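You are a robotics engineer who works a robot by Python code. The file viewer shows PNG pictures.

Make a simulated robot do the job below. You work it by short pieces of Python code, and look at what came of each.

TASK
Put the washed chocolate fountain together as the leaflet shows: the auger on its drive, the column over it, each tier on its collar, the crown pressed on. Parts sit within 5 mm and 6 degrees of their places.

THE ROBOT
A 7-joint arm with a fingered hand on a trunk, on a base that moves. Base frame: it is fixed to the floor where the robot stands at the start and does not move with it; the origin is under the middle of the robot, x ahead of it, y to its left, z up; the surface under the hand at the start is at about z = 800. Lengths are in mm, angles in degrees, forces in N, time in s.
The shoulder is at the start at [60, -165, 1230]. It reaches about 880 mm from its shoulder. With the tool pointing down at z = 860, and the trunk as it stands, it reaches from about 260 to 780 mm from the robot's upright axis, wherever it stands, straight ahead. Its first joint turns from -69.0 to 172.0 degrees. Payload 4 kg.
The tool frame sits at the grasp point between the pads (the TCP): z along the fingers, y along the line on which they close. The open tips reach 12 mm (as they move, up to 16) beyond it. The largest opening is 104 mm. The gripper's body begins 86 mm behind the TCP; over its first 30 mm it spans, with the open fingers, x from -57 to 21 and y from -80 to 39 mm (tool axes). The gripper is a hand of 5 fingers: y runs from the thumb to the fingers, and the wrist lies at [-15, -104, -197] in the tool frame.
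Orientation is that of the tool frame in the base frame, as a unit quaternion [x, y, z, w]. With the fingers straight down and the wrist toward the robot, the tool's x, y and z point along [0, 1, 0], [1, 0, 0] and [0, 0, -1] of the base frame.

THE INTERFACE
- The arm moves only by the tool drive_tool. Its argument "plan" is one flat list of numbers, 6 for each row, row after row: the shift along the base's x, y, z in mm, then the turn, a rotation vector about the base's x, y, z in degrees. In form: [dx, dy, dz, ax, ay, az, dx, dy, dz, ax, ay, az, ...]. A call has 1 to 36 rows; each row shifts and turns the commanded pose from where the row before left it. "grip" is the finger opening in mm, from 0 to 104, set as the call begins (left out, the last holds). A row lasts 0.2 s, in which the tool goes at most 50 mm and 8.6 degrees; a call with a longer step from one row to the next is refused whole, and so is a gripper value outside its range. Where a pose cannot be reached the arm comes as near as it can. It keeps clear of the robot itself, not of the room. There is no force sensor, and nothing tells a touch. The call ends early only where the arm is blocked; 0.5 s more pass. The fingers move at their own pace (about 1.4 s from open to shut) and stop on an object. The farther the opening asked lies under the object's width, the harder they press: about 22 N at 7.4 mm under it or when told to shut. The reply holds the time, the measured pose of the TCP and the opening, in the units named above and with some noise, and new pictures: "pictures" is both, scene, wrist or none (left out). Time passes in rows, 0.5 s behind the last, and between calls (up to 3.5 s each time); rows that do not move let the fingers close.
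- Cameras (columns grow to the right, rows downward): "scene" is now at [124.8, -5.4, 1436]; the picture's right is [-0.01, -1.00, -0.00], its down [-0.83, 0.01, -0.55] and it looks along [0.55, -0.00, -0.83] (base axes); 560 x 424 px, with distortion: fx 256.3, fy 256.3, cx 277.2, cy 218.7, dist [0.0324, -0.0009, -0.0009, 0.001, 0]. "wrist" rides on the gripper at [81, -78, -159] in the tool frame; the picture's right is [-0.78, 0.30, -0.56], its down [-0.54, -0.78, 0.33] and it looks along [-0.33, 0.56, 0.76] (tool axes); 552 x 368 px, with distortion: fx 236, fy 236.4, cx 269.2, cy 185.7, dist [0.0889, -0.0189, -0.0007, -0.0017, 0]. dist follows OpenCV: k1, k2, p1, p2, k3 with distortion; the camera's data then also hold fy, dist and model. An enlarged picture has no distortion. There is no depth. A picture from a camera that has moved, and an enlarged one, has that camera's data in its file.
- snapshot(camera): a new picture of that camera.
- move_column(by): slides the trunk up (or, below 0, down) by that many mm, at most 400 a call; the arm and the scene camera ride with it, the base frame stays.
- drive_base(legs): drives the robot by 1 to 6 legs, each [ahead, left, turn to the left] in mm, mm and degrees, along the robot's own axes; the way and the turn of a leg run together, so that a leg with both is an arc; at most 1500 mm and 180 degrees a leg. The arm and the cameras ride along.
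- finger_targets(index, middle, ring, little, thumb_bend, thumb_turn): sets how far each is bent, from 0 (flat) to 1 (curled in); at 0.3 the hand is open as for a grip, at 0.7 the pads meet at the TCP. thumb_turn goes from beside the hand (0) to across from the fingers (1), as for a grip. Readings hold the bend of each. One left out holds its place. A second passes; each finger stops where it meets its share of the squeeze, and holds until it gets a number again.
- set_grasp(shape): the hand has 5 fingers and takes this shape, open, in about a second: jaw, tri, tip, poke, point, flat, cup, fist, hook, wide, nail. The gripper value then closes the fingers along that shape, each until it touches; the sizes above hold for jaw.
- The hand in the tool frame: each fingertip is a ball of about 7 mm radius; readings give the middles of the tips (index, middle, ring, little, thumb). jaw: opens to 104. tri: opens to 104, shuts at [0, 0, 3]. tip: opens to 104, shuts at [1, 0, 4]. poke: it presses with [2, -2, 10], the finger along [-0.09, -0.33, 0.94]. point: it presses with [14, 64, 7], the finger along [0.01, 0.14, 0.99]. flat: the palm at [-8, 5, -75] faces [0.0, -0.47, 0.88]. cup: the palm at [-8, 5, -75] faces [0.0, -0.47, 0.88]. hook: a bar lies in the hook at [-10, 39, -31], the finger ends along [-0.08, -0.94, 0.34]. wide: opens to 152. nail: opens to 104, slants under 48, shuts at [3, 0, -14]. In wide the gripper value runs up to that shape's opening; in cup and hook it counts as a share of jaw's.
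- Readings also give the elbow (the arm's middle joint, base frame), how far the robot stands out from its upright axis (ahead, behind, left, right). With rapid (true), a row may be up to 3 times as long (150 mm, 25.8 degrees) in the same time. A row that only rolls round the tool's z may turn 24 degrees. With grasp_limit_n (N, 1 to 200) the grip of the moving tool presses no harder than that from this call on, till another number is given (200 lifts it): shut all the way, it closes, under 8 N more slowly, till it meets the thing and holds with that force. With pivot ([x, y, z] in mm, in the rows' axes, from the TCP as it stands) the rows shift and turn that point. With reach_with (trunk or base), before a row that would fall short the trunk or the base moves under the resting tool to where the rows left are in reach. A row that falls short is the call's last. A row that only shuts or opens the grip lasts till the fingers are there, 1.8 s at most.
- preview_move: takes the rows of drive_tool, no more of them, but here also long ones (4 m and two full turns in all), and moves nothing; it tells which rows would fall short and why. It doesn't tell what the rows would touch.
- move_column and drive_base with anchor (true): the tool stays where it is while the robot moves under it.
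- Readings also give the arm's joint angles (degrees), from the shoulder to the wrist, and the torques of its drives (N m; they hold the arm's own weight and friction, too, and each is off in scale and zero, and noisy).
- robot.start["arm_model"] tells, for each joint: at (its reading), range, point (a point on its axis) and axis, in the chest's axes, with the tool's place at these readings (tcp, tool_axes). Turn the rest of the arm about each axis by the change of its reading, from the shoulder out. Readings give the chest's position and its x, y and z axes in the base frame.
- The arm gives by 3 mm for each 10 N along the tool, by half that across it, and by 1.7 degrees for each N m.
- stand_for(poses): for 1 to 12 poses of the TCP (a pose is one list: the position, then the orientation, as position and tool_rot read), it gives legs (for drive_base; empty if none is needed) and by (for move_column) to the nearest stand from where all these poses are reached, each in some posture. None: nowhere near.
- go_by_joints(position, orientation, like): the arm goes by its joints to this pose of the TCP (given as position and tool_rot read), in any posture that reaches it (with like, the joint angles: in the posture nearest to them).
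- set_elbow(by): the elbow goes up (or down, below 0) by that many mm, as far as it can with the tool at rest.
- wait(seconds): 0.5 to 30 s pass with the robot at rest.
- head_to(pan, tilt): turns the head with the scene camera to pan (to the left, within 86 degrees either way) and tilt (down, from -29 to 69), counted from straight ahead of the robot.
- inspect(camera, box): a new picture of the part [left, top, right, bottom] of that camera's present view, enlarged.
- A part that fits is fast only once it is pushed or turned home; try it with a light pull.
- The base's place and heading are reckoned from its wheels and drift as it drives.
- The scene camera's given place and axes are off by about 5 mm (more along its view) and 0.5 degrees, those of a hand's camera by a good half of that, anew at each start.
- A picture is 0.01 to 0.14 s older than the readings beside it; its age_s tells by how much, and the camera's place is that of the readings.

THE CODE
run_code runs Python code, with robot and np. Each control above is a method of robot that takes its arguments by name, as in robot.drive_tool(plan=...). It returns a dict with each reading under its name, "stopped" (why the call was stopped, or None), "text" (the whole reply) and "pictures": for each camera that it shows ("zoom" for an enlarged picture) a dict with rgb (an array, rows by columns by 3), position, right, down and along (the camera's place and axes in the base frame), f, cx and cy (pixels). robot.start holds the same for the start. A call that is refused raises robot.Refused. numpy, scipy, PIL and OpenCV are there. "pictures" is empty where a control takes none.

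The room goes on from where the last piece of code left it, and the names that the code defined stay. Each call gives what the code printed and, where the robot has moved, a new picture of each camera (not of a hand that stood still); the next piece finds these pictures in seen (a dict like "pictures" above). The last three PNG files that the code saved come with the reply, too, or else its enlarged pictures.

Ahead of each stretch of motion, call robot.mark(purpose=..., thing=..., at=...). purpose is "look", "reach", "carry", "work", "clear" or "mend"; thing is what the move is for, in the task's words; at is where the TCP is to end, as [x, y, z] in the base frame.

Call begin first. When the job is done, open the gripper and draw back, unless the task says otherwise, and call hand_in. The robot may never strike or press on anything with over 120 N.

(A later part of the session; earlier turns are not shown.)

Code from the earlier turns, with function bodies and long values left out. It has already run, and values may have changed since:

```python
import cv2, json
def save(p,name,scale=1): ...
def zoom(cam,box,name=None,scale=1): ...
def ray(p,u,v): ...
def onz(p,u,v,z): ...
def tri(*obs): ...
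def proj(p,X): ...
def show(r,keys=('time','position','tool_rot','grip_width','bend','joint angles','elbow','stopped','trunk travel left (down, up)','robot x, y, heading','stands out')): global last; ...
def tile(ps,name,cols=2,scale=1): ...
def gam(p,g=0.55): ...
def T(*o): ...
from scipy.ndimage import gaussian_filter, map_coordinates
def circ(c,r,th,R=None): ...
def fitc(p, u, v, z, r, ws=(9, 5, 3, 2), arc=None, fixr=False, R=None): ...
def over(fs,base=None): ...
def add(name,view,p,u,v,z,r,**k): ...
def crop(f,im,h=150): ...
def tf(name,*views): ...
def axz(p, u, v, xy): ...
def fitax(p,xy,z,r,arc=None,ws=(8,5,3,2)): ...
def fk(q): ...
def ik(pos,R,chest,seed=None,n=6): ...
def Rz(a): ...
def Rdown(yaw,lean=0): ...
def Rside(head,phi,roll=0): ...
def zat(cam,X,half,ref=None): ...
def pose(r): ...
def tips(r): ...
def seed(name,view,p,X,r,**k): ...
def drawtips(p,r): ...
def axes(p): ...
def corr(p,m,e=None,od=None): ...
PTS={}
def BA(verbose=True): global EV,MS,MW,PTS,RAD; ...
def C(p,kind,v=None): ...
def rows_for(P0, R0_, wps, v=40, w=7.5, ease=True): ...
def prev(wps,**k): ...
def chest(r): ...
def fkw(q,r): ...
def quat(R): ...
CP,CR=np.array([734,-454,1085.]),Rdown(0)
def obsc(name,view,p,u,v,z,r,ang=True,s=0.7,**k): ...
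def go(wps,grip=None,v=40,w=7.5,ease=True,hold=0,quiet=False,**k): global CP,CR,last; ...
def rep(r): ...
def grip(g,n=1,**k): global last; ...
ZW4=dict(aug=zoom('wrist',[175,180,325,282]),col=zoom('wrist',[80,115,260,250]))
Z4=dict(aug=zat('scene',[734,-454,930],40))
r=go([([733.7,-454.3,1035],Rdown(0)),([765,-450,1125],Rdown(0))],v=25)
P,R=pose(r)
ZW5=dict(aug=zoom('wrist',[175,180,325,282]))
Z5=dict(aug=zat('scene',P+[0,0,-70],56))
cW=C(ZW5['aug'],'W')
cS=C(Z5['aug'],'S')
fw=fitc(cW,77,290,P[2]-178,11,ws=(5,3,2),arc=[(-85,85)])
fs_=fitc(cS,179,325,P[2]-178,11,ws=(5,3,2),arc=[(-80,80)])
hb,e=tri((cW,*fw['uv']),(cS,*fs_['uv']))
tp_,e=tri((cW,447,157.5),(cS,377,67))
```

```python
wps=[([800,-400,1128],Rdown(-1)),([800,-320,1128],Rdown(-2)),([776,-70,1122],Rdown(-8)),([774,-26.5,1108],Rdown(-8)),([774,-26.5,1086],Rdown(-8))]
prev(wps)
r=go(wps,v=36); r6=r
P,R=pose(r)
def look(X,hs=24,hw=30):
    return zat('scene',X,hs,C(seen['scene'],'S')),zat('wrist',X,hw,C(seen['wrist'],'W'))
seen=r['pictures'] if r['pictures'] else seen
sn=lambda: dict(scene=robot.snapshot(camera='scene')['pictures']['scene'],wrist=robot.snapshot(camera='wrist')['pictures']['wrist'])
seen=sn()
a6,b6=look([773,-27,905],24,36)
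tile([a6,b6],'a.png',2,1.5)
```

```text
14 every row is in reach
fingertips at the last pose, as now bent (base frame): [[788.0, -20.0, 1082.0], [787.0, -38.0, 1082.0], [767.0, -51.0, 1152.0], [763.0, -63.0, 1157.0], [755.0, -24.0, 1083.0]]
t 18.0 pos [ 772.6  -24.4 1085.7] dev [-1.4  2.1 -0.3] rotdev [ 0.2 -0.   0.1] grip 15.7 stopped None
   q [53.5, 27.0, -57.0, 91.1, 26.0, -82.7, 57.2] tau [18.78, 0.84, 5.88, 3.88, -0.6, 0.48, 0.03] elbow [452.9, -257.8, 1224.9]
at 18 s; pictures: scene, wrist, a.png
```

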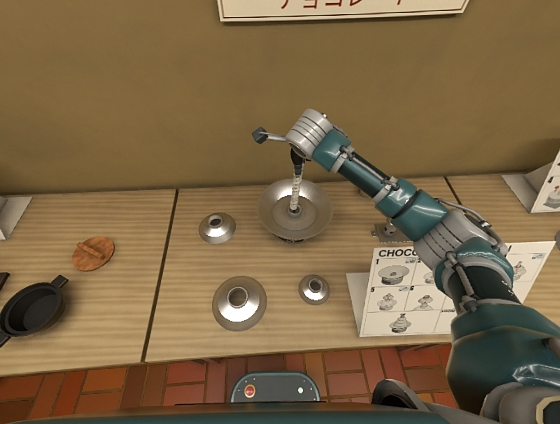

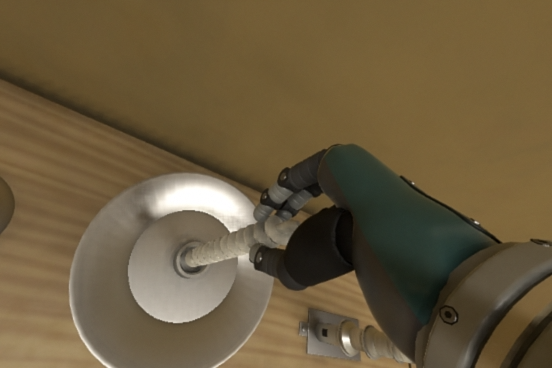

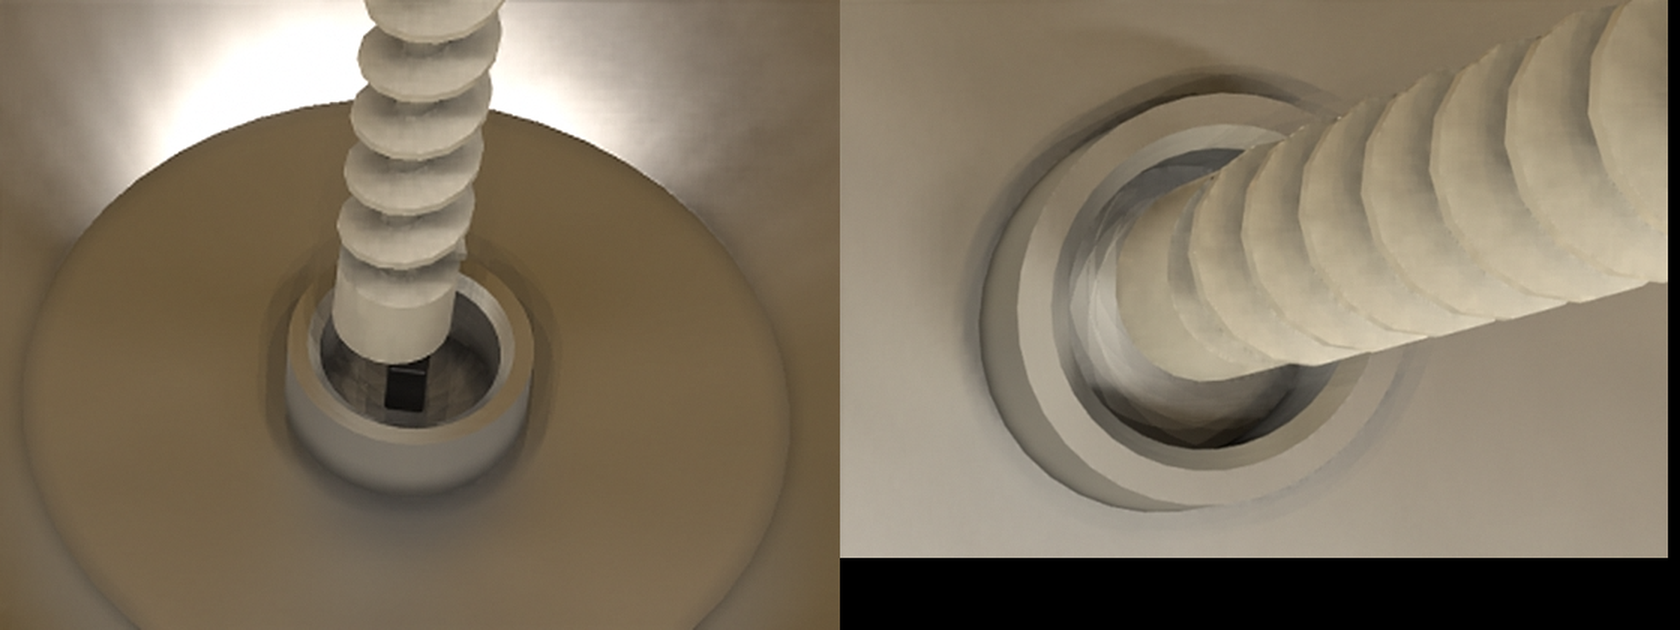

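```python
RING=PTS['ring'].copy()
def anchor(c,X,uv):
    # shift the camera across its ray so that point X shows at uv
    o,d=ray(c,*uv); q=dict(c); q['position']=X-d*((X-o)@d); return q
cS=C(a6,'S');cW=C(b6,'W')
rs=fitc(cS,273,232,RING[2],23.9,ws=(5,3,2),arc=[(-120,120)]);rw=fitc(cW,256,199,RING[2],23.9,ws=(5,3,2),arc=[(-130,130)])
print(rs['c'],rs['r'],rs['med'],rw['c'],rw['r'],rw['med'])
hs=fitc(cS,262,210,P[2]-178,11.3,ws=(5,3,2),arc=[(-85,85)]);hw=fitc(cW,248,187,P[2]-178,11.3,ws=(5,3,2),arc=[(-85,85)])
print(hs['c'],hs['r'],hs['med'],hw['c'],hw['r'],hw['med'])
aS=anchor(cS,RING,rs['uv']);aW=anchor(cW,RING,rw['uv'])
X,e=tri((aS,*hs['uv']),(aW,*hw['uv']));print('hub-ring',X-RING,e, 'W only',hw['c']-rw['c'],'S only',hs['c']-rs['c'])
tile([over([rs,hs]),over([rw,hw])],'a.png',2,1.5)
rr=robot.snapshot(camera='wrist');print(rr['position'],rr['time'],rr['chest position'])
```

```text
[772.8 -27.1 897.3] 23.9925048053805 0.1470745432149316 [771.8 -26.5 897.3] 23.928224092433815 0.0676697471324264
[771.9 -22.8 907.7] 11.484176863191188 0.02151136725844427 [771.3 -22.2 907.7] 11.498306356505692 0.2031612758007948
hub-ring [-0.5  4.2  9.8] [0.0, 0.0] W only [-0.6  4.3 10.4] S only [-0.9  4.3 10.4]
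Traceback (most recent call last):
  File "code27", line 14, in <module>
    rr=robot.snapshot(camera='wrist');print(rr['position'],rr['time'],rr['chest position'])
                                            ~~^^^^^^^^^^^^
KeyError: 'position'
at 18 s; pictures: a.png
```

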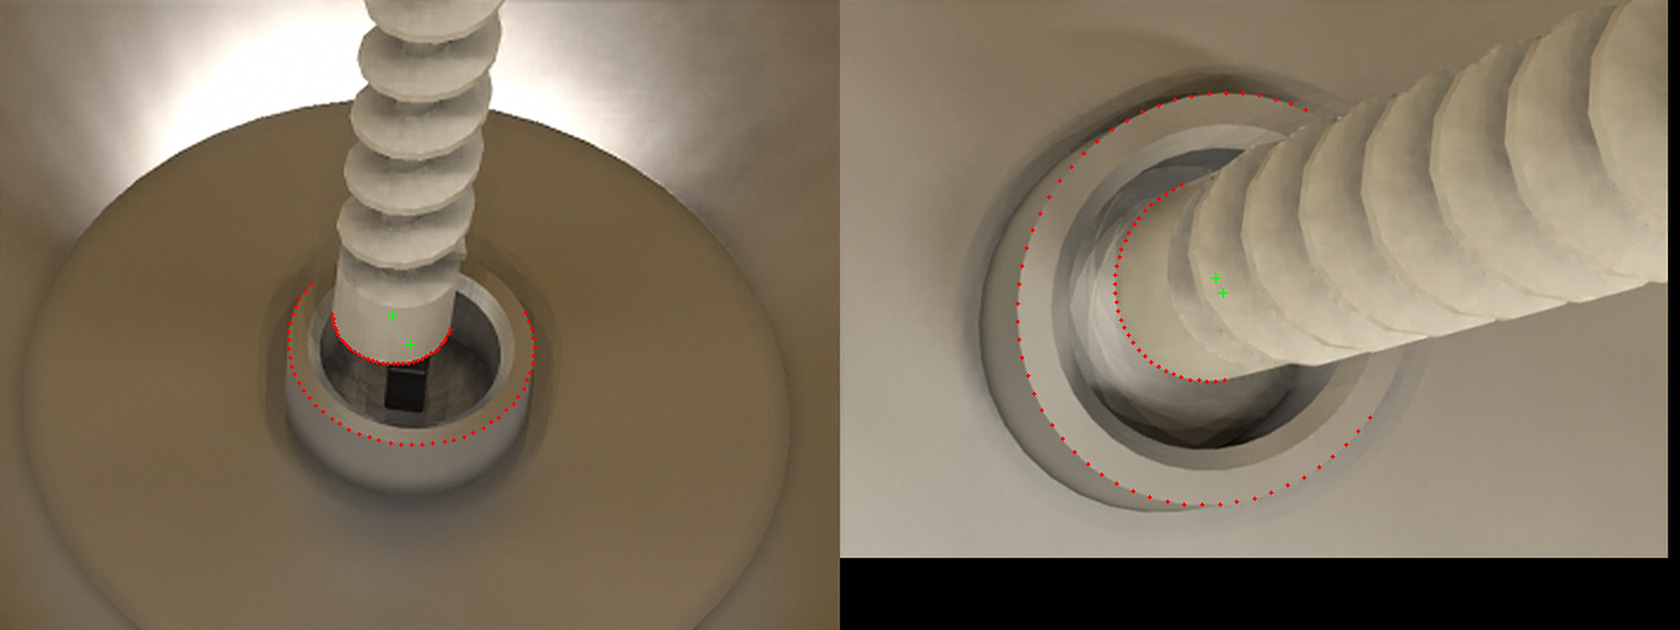

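```python
r=go([(CP+[0.3,-3.5,-9.5],CR)],v=5)
def hubmeas(rh=11.4,L=178.,seed=(0,0)):
    global seen
    seen=sn();P,R=pose(last)
    a,b=look(RING+[0,0,5],24,36);cS=C(a,'S');cW=C(b,'W');out=[];ims=[]
    for c in (cS,cW):
        rg=fitc(c,*proj(c,RING+[-.6,-.3,0])[0],RING[2],23.9,ws=(8,5,3,2),arc=[(-115,115)])
        X=rg['c']+[seed[0],seed[1],0];X[2]=P[2]-L
        h=fitc(c,*proj(c,X)[0],X[2],rh,ws=(8,5,3,2),arc=[(-85,85)])
        print('ring',rg['c'],'r %.1f %.2f'%(rg['r'],rg['med']),'rel',h['c']-rg['c'],'r %.1f %.2f'%(h['r'],h['med']))
        out.append((anchor(c,RING,rg['uv']),*h['uv']));ims.append(over([rg,h]))
    X,e=tri(*out);print('part-ring',X-RING,e);tile(ims,'a.png',2,1.5);return X-RING
d=hubmeas()
```

```text
t 19.4 pos [ 775.4  -28.3 1077.4] dev [1.1 1.7 0.9] rotdev [ 0.2 -0.  -0. ] grip 15.7 stopped None
   q [52.8, 27.3, -57.0, 90.4, 25.7, -81.4, 57.0] tau [18.06, 1.08, 6.36, 4.08, -0.5, 0.55, -0.02] elbow [453.0, -256.6, 1222.3]
ring [772.8 -27.1 897.3] r 24.0 0.23 rel [ 0.2 -0.1  2.1] r 11.5 0.05
ring [772.9 -26.6 897.3] r 23.9 0.12 rel [0.7 0.  2.1] r 11.4 0.20
part-ring [ 0.8 -0.2  1.2] [0.0, 0.0]
at 19 s; pictures: scene, wrist, a.png
```

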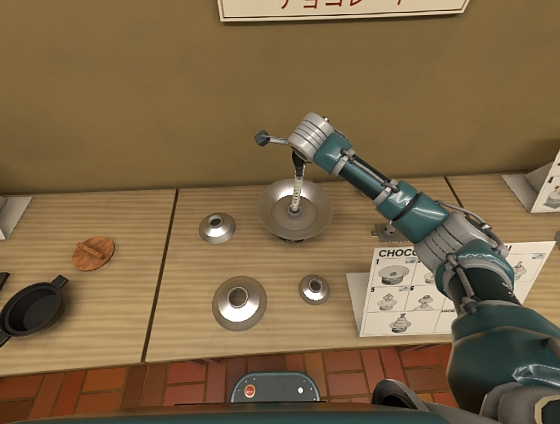

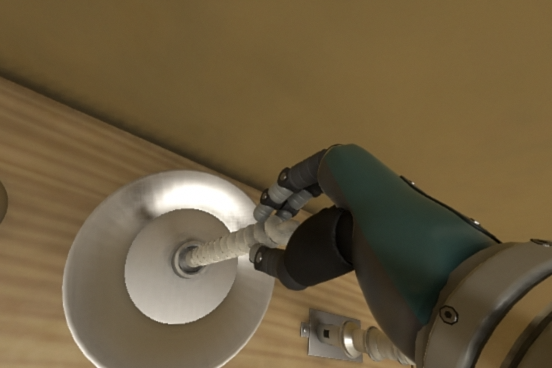

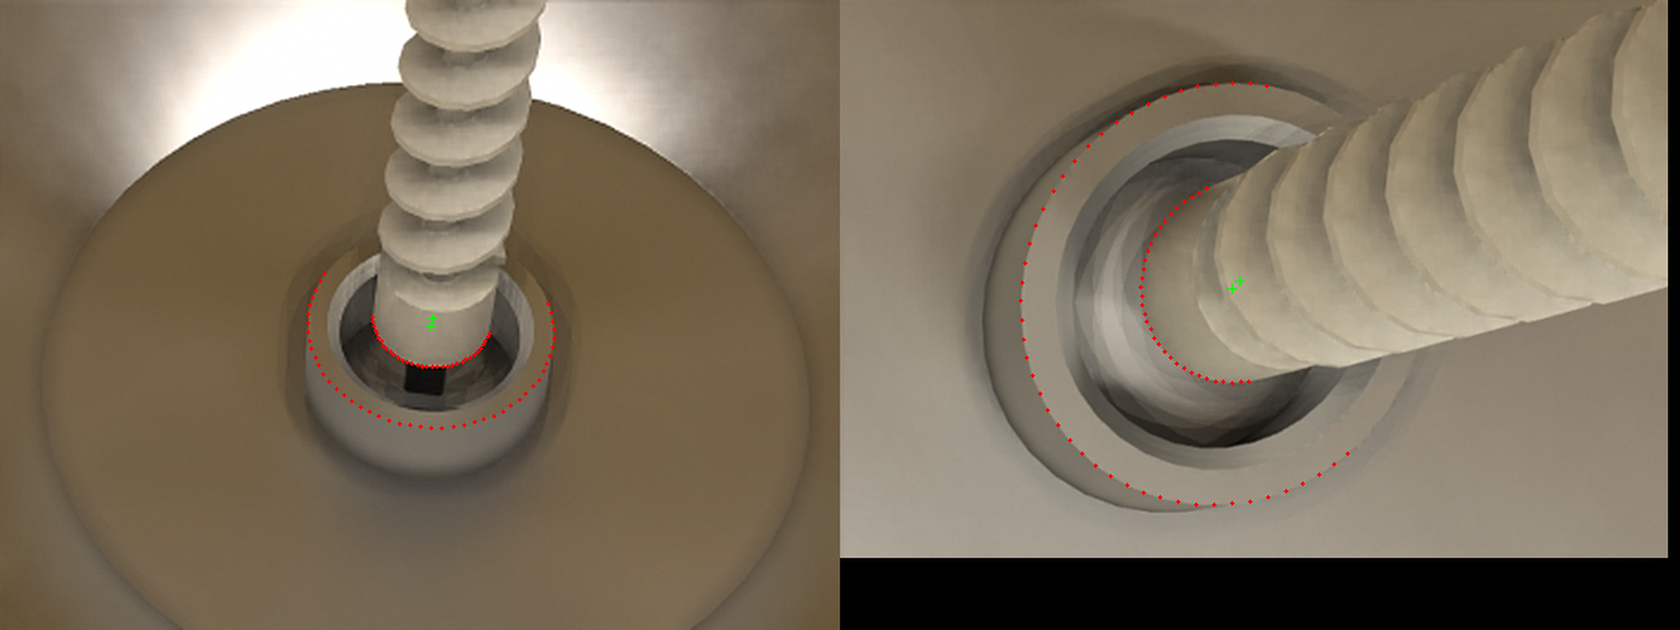

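```python
r=go([(CP+[-0.7,0.1,-3],CR),(CP+[-0.7,0.1,-13],CR)],v=3)
w7=zoom('wrist',[175,180,325,282])
seen=sn();a,b=look(RING+[0,0,5],24,36)
tile([ZW5['aug'],w7,a,b],'a.png',2,1.3)
```

```text
t 21.1 pos [ 775.3  -29.2 1069.3] dev [1.7 0.7 5.8] rotdev [ 0.3 -0.3  0.1] grip 16.8 stopped None
   q [52.1, 27.1, -57.1, 89.6, 24.9, -80.0, 57.0] tau [12.24, 1.43, 2.61, 1.48, 0.34, -0.17, -0.13] elbow [450.9, -257.4, 1218.2]
at 21 s; pictures: scene, wrist, a.png
```

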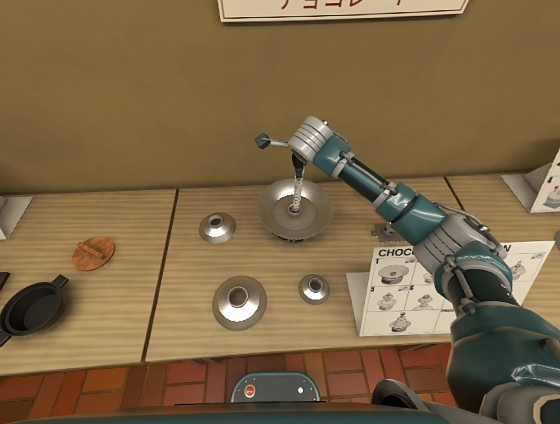

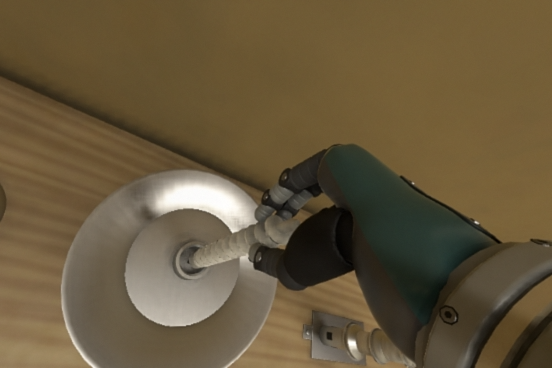

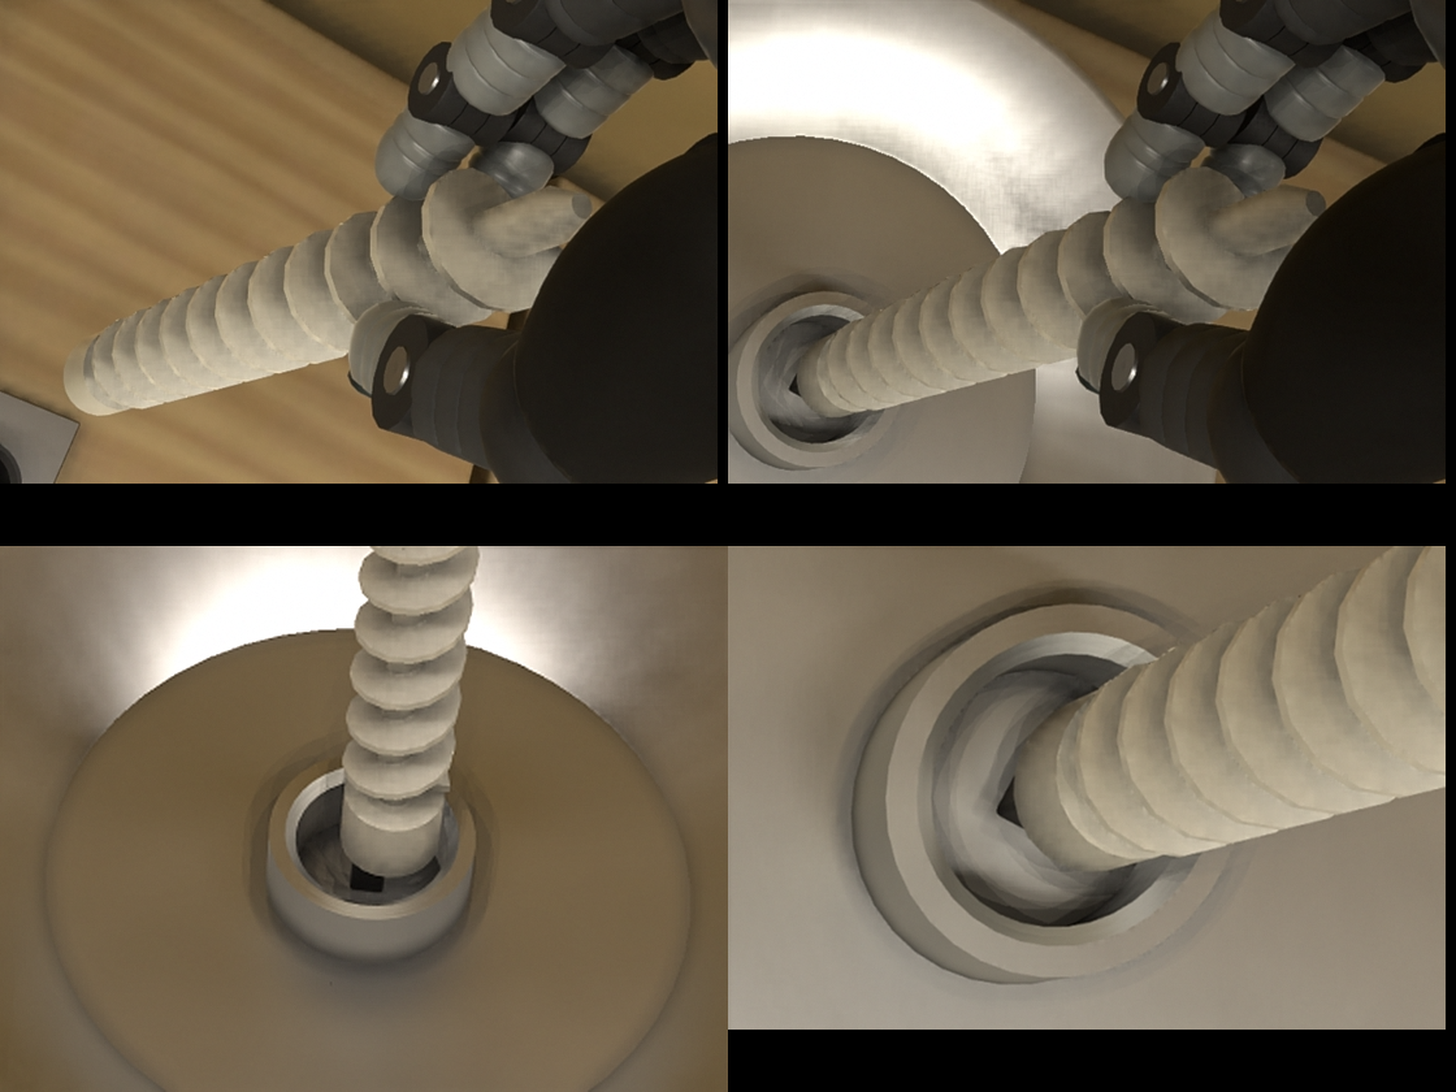

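```python
d=hubmeas(L=176.,seed=(0,-4))
print(last['chest position'],last['chest axes'],last['robot x, y, heading'])
print(r6['chest position'],r6['chest axes'])
np.set_printoptions(precision=4,suppress=True)
for c in (a6,a,b6,b): print(c['position'],c['right'],c['along'])
np.set_printoptions(precision=1,suppress=True)
print(fkw(last['joint angles'],last)[0],fkw(r6['joint angles'],r6)[0])
```

```text
ring [772.7 -27.1 897.3] r 24.0 0.09 rel [ 2.  -4.4 -4. ] r 11.4 0.07
ring [773.6 -26.  897.3] r 23.9 0.10 rel [-0.2 -3.8 -4. ] r 12.0 0.37
part-ring [-0.6 -3.5 -0.7] [0.6, 0.6]
[139.5, 45.7, 1400.5] [[1.0, -0.0004, -0.0014], [0.0004, 1.0, 0.0019], [0.0014, -0.0019, 1.0]] [135.4, 48.0, -0.2]
[141.7, 45.5, 1399.8] [[1.0, -0.0004, -0.003], [0.0004, 1.0, 0.0021], [0.003, -0.0021, 1.0]]
[ 264.3   43.9 1605.7] [-0.01   -0.9999 -0.0021] [ 0.5527 -0.0038 -0.8334]
[ 261.9   44.2 1606. ] [-0.0099 -0.9999 -0.0019] [ 0.5539 -0.0039 -0.8325]
[ 706.1   65.4 1244.3] [ 0.1876 -0.8099  0.5557] [ 0.5021 -0.4072 -0.7629]
[ 708.2   60.6 1228.3] [ 0.1829 -0.8125  0.5536] [ 0.5091 -0.4034 -0.7603]
[ 775.2  -26.2 1071.8] [ 773.2  -22.3 1086.1]
at 21 s; pictures: a.png
```

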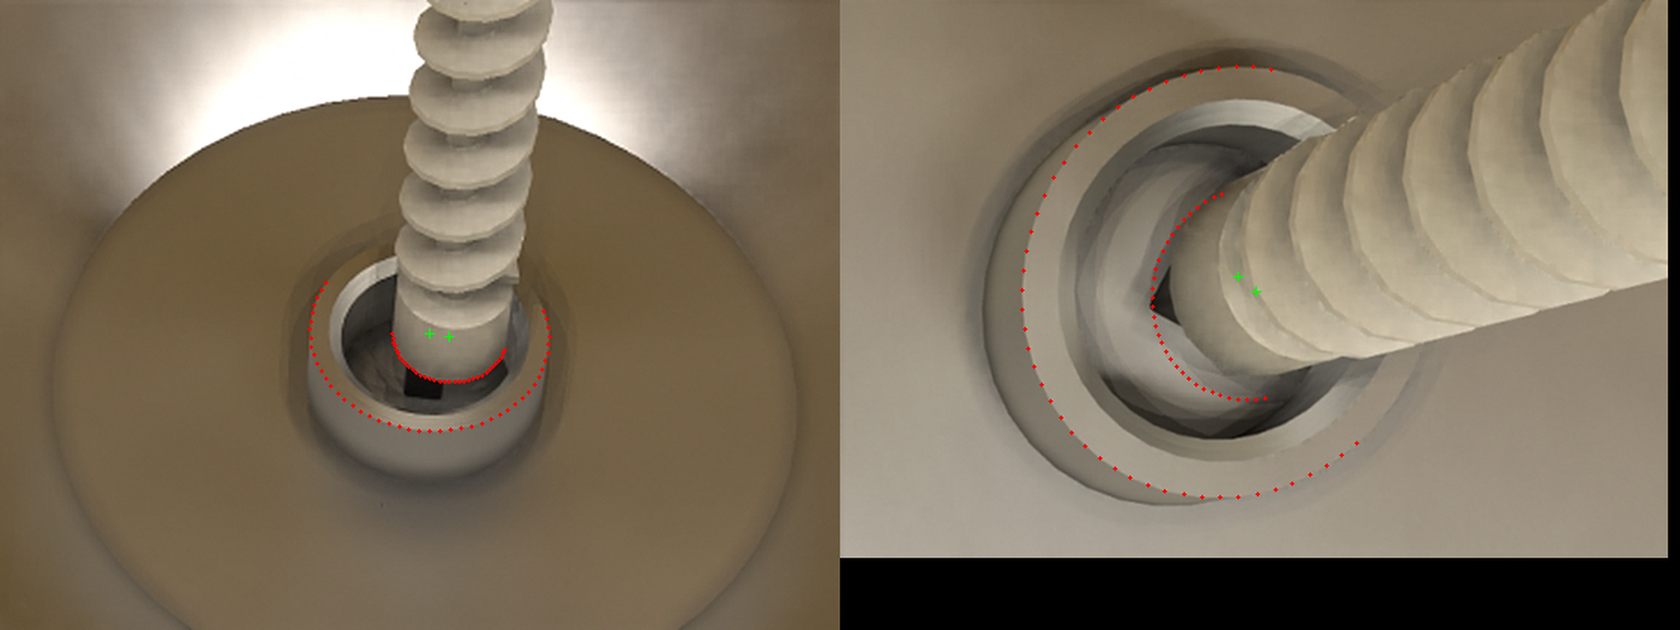

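```python
P,R=pose(last)
def intool(c,X): return R.T@(X-P)
cW=C(w7,'W')
fw7=fitc(cW,82,292,P[2]-176.5,11.4,ws=(3,2,2),arc=[(-85,85)]);print(intool(cW,fw7['c']),fw7['r'],fw7['med'],fw7['uv'],fw['uv'])
A=cv2.resize(ZW5['aug']['rgb'],None,fx=2,fy=2,interpolation=cv2.INTER_CUBIC);B=cv2.resize(over([fw7]),None,fx=2,fy=2,interpolation=cv2.INTER_CUBIC)
tile([A[200:700,:1000],B[200:700,:1000]],'a.png',1)
print(last['fingertips'])
```

```text
[ -1.8  -1.4 176.5] 10.341919421945704 0.3483540220227958 [ 81.  291.2] [ 78.8 287.5]
[[8.1, 12.2, 4.4], [-9.6, 14.1, 3.5], [-25.2, -3.2, -65.2], [-37.7, -6.1, -71.0], [-0.1, -18.3, 3.2]]
at 21 s; pictures: a.png
```

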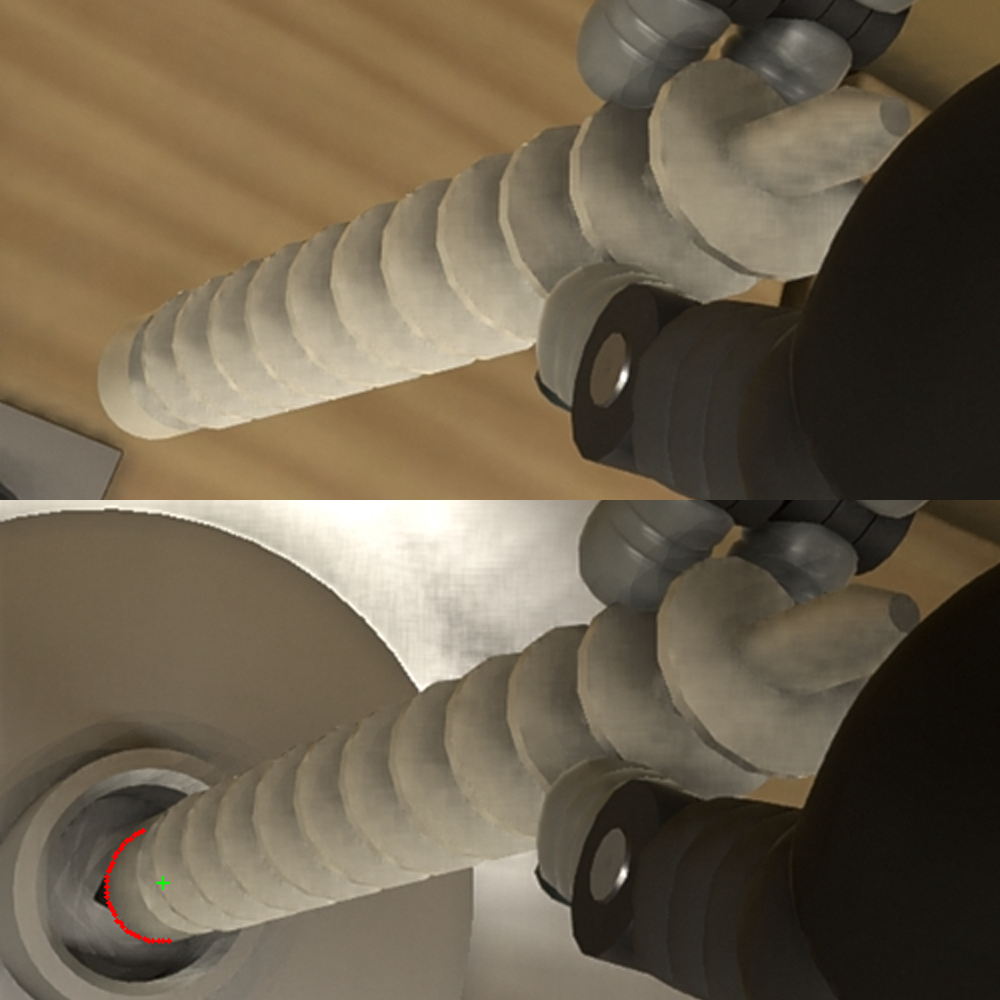

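```python
robot.mark(purpose='mend',thing='auger',at=[774,-27,1060])
r=go([(CP+[0,0,5],CR),(CP+[0,1.5,8],CR)],v=4)
d=hubmeas(L=177.,seed=(0,-1))
```

```text
t 22.4 pos [ 773.8  -27.5 1071.3] dev [ 0.2  0.9 -0.2] rotdev [0.  0.2 0.1] grip 16.1 stopped None
   q [52.2, 27.1, -57.0, 90.3, 25.1, -81.1, 57.1] tau [18.97, 2.06, 6.35, 4.43, -0.5, 0.37, 0.03] elbow [448.0, -256.1, 1216.5]
ring [772.7 -27.1 897.3] r 24.0 0.14 rel [-0.2 -0.2 -3. ] r 11.5 0.14
ring [773.  -27.9 897.3] r 23.6 0.37 rel [-1.5  1.5 -3. ] r 10.1 0.42
part-ring [-1.2  0.8 -2.3] [1.0, 1.0]
at 22 s; pictures: scene, wrist, a.png
```

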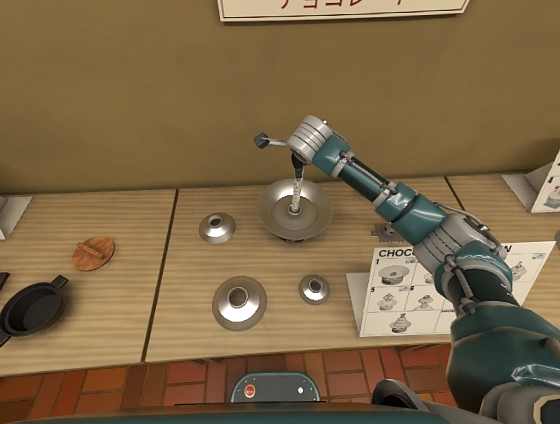

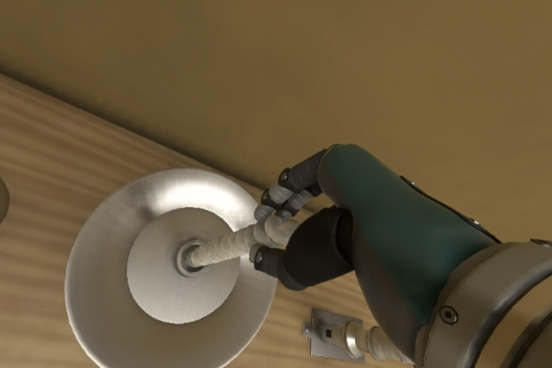

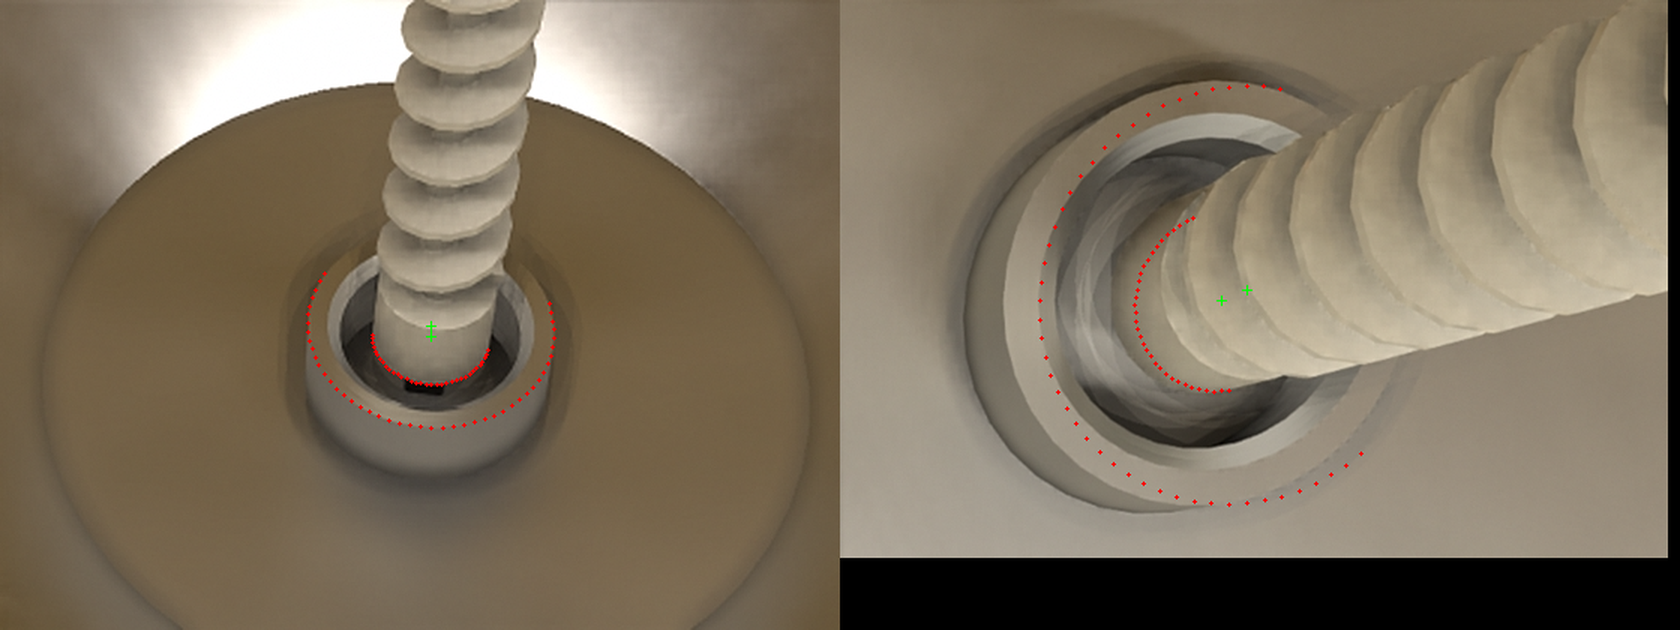

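```python
def gsearch(p,X,r,arc,span=4,step=0.25,R=None):
    im=p['rgb'].astype(float); g=gaussian_filter(np.log(im.mean(2)+25),1.0); gy,gx=np.gradient(g)
    X=np.array(X,float); a0=np.arctan2(*(p['position']-X)[[1,0]])
    th=a0+np.radians(np.concatenate([np.arange(a,b,2.5) for a,b in (arc or [(-180,180)])]))
    P0=proj(p,circ(X,r,th,R));t=proj(p,circ(X,r,th+1e-3,R))-P0;t/=np.linalg.norm(t,axis=1)[:,None];n=np.stack([t[:,1],-t[:,0]],1)
    best=(-1,None)
    for dx in np.arange(-span,span+.01,step):
        for dy in np.arange(-span,span+.01,step):
            Q=proj(p,circ(X+[dx,dy,0],r,th,R)); co=[Q[:,1],Q[:,0]]
            v=np.abs(map_coordinates(gx,co,order=1)*n[:,0]+map_coordinates(gy,co,order=1)*n[:,1]); s=np.mean(np.minimum(v,0.02)**0.7)
            if s>best[0]:best=(s,X+[dx,dy,0])
    return best[1]
def fit2(p,X,r,arc=None,span=4,step=0.25,fixr=False,R=None):
    X=gsearch(p,X,r,arc,span,step,R); return fitc(p,*proj(p,X)[0],X[2],r,ws=(2.5,2),arc=arc,fixr=fixr,R=R)
def hubmeas(rh=11.45,L=178.,seed=(0,0),arc=[(-85,85)],hs=24,hw=36,span=3):
    global seen
    seen=sn();P,R=pose(last)
    a,b=look(RING+[0,0,5],hs,hw);cS=C(a,'S');cW=C(b,'W');out=[];ims=[]
    for c in (cS,cW):
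        rg=fit2(c,RING+[-.4,-.3,0],23.95,[(-115,115)],span=2.5)
        X=rg['c']+[seed[0],seed[1],0];X[2]=P[2]-L
        h=fit2(c,X,rh,arc,span=span,fixr=True)
        print('ring',rg['c'],'r %.1f %.2f'%(rg['r'],rg['med']),'rel',h['c']-rg['c'],'r %.1f %.2f'%(h['r'],h['med']))
        out.append((anchor(c,RING,rg['uv']),*h['uv']));ims.append(over([rg,h]))
    X,e=tri(*out);print('part-ring',X-RING,e);tile(ims,'a.png',2,1.5);return X-RING
d=hubmeas(L=177.)
```

```text
ring [772.7 -27.1 897.3] r 24.0 0.11 rel [-0.4 -0.2 -3. ] r 11.5 0.13
ring [772.2 -24.2 897.3] r 23.8 0.11 rel [ 0.5 -1.3 -3. ] r 11.4 0.39
part-ring [ 0.4 -0.8 -3.5] [0.6, 0.6]
at 22 s; pictures: a.png
```

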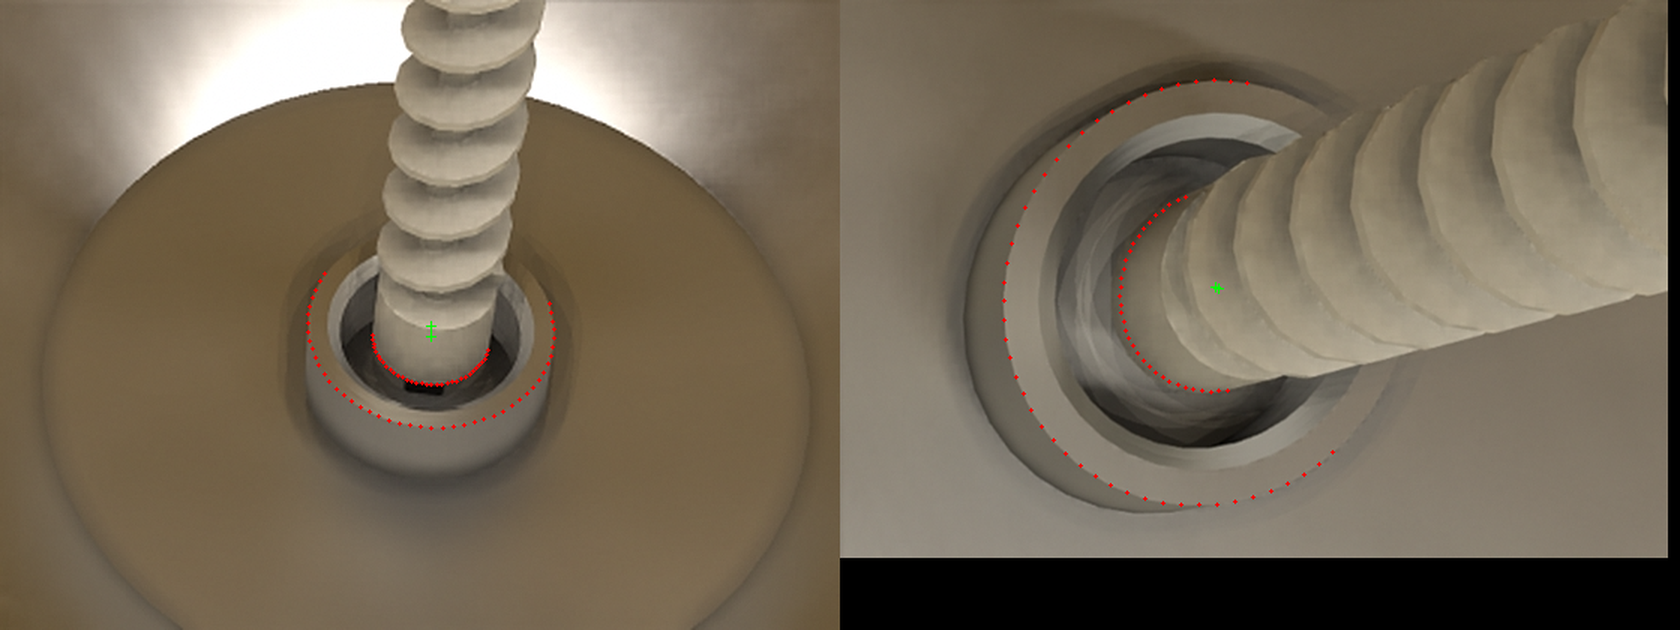

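```python
r=go([(CP+[0,0.4,-4],CR)],v=1.5)
d=hubmeas(L=177.,span=4)
```

```text
t 23.5 pos [ 774.9  -27.  1068.6] dev [1.3 1.  1.1] rotdev [0.  0.2 0.1] grip 16.1 stopped None
   q [51.9, 26.9, -57.1, 89.9, 24.9, -80.6, 57.1] tau [17.77, 1.03, 6.0, 4.31, -0.64, 0.53, 0.02] elbow [446.7, -255.1, 1214.5]
ring [772.6 -27.1 897.3] r 24.0 0.09 rel [-0.1 -0.7 -5.7] r 11.5 0.09
ring [772.6 -25.9 897.3] r 24.0 0.09 rel [ 1.4 -2.2 -5.7] r 11.4 0.33
part-ring [ 1.3 -1.7 -6.9] [0.9, 0.9]
at 24 s; pictures: scene, wrist, a.png
```

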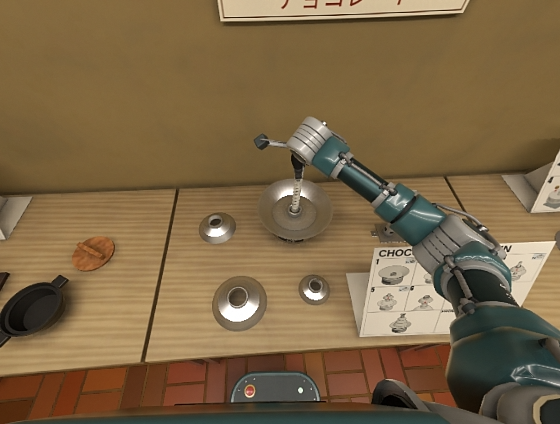

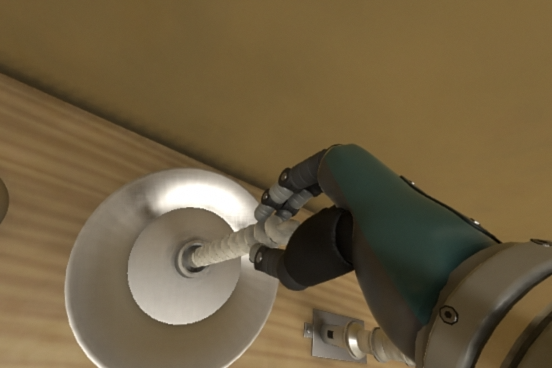

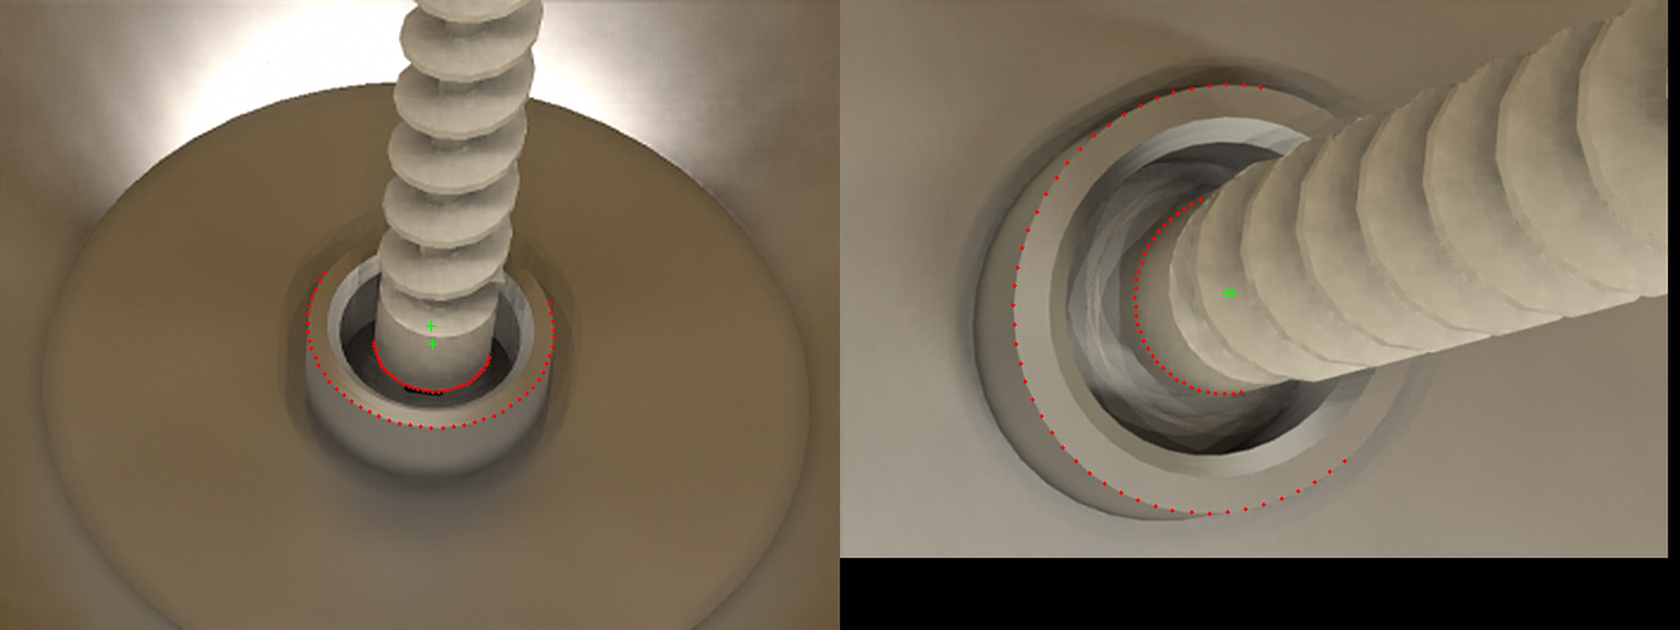

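```python
r=go([(CP+[-0.3,0.6,-6],CR)],v=2)
seen=sn();a,b=look(RING+[0,0,5],24,36);tile([a,b],'a.png',2,1.5)
```

```text
t 24.8 pos [ 774.9  -28.  1062. ] dev [ 1.6 -0.6  0.5] rotdev [0.  0.2 0.1] grip 16.1 stopped None
   q [51.4, 26.9, -57.3, 89.6, 24.4, -79.9, 57.2] tau [17.71, 1.3, 6.28, 4.13, -0.64, 0.56, 0.02] elbow [447.7, -256.1, 1212.6]
at 25 s; pictures: scene, wrist, a.png
```

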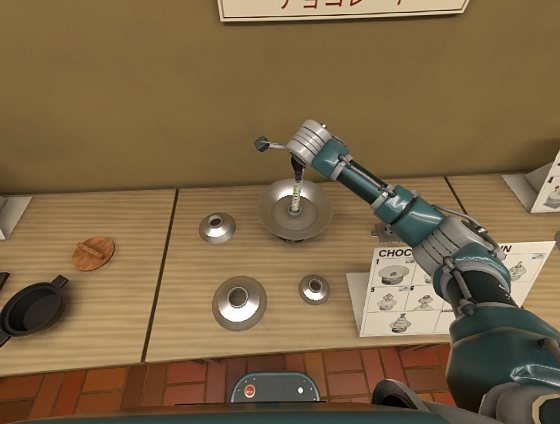

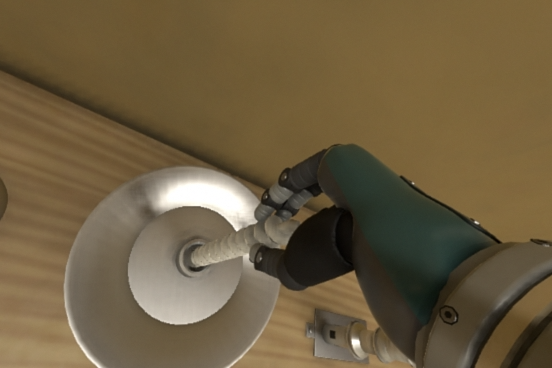

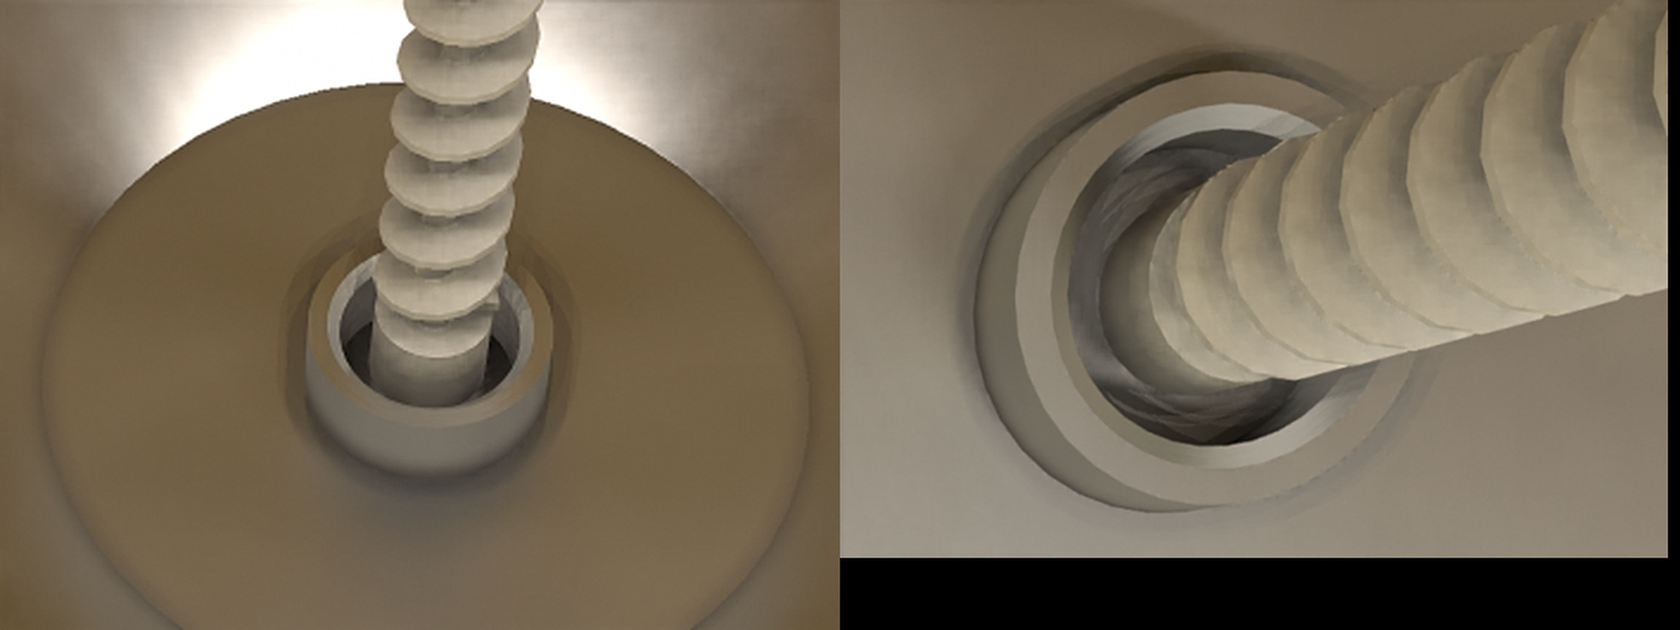

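```python
robot.mark(purpose='work',thing='auger',at=[773,-27,1055])
r=go([(CP+[-1.5,0.7,-9],CR)],v=2.5)
seen=sn();a,b=look(RING+[0,0,5],24,36);tile([a,b],'a.png',2,1.5)
```

```text
t 26.3 pos [ 773.1  -25.3 1057.6] dev [1.3 1.4 5.1] rotdev [ 0.2 -0.1 -0. ] grip 16.2 stopped None
   q [50.8, 26.7, -57.4, 89.3, 23.7, -79.1, 57.6] tau [14.92, 1.22, 4.38, 2.86, -0.17, 0.1, -0.08] elbow [445.4, -257.8, 1212.2]
at 26 s; pictures: scene, wrist, a.png
```

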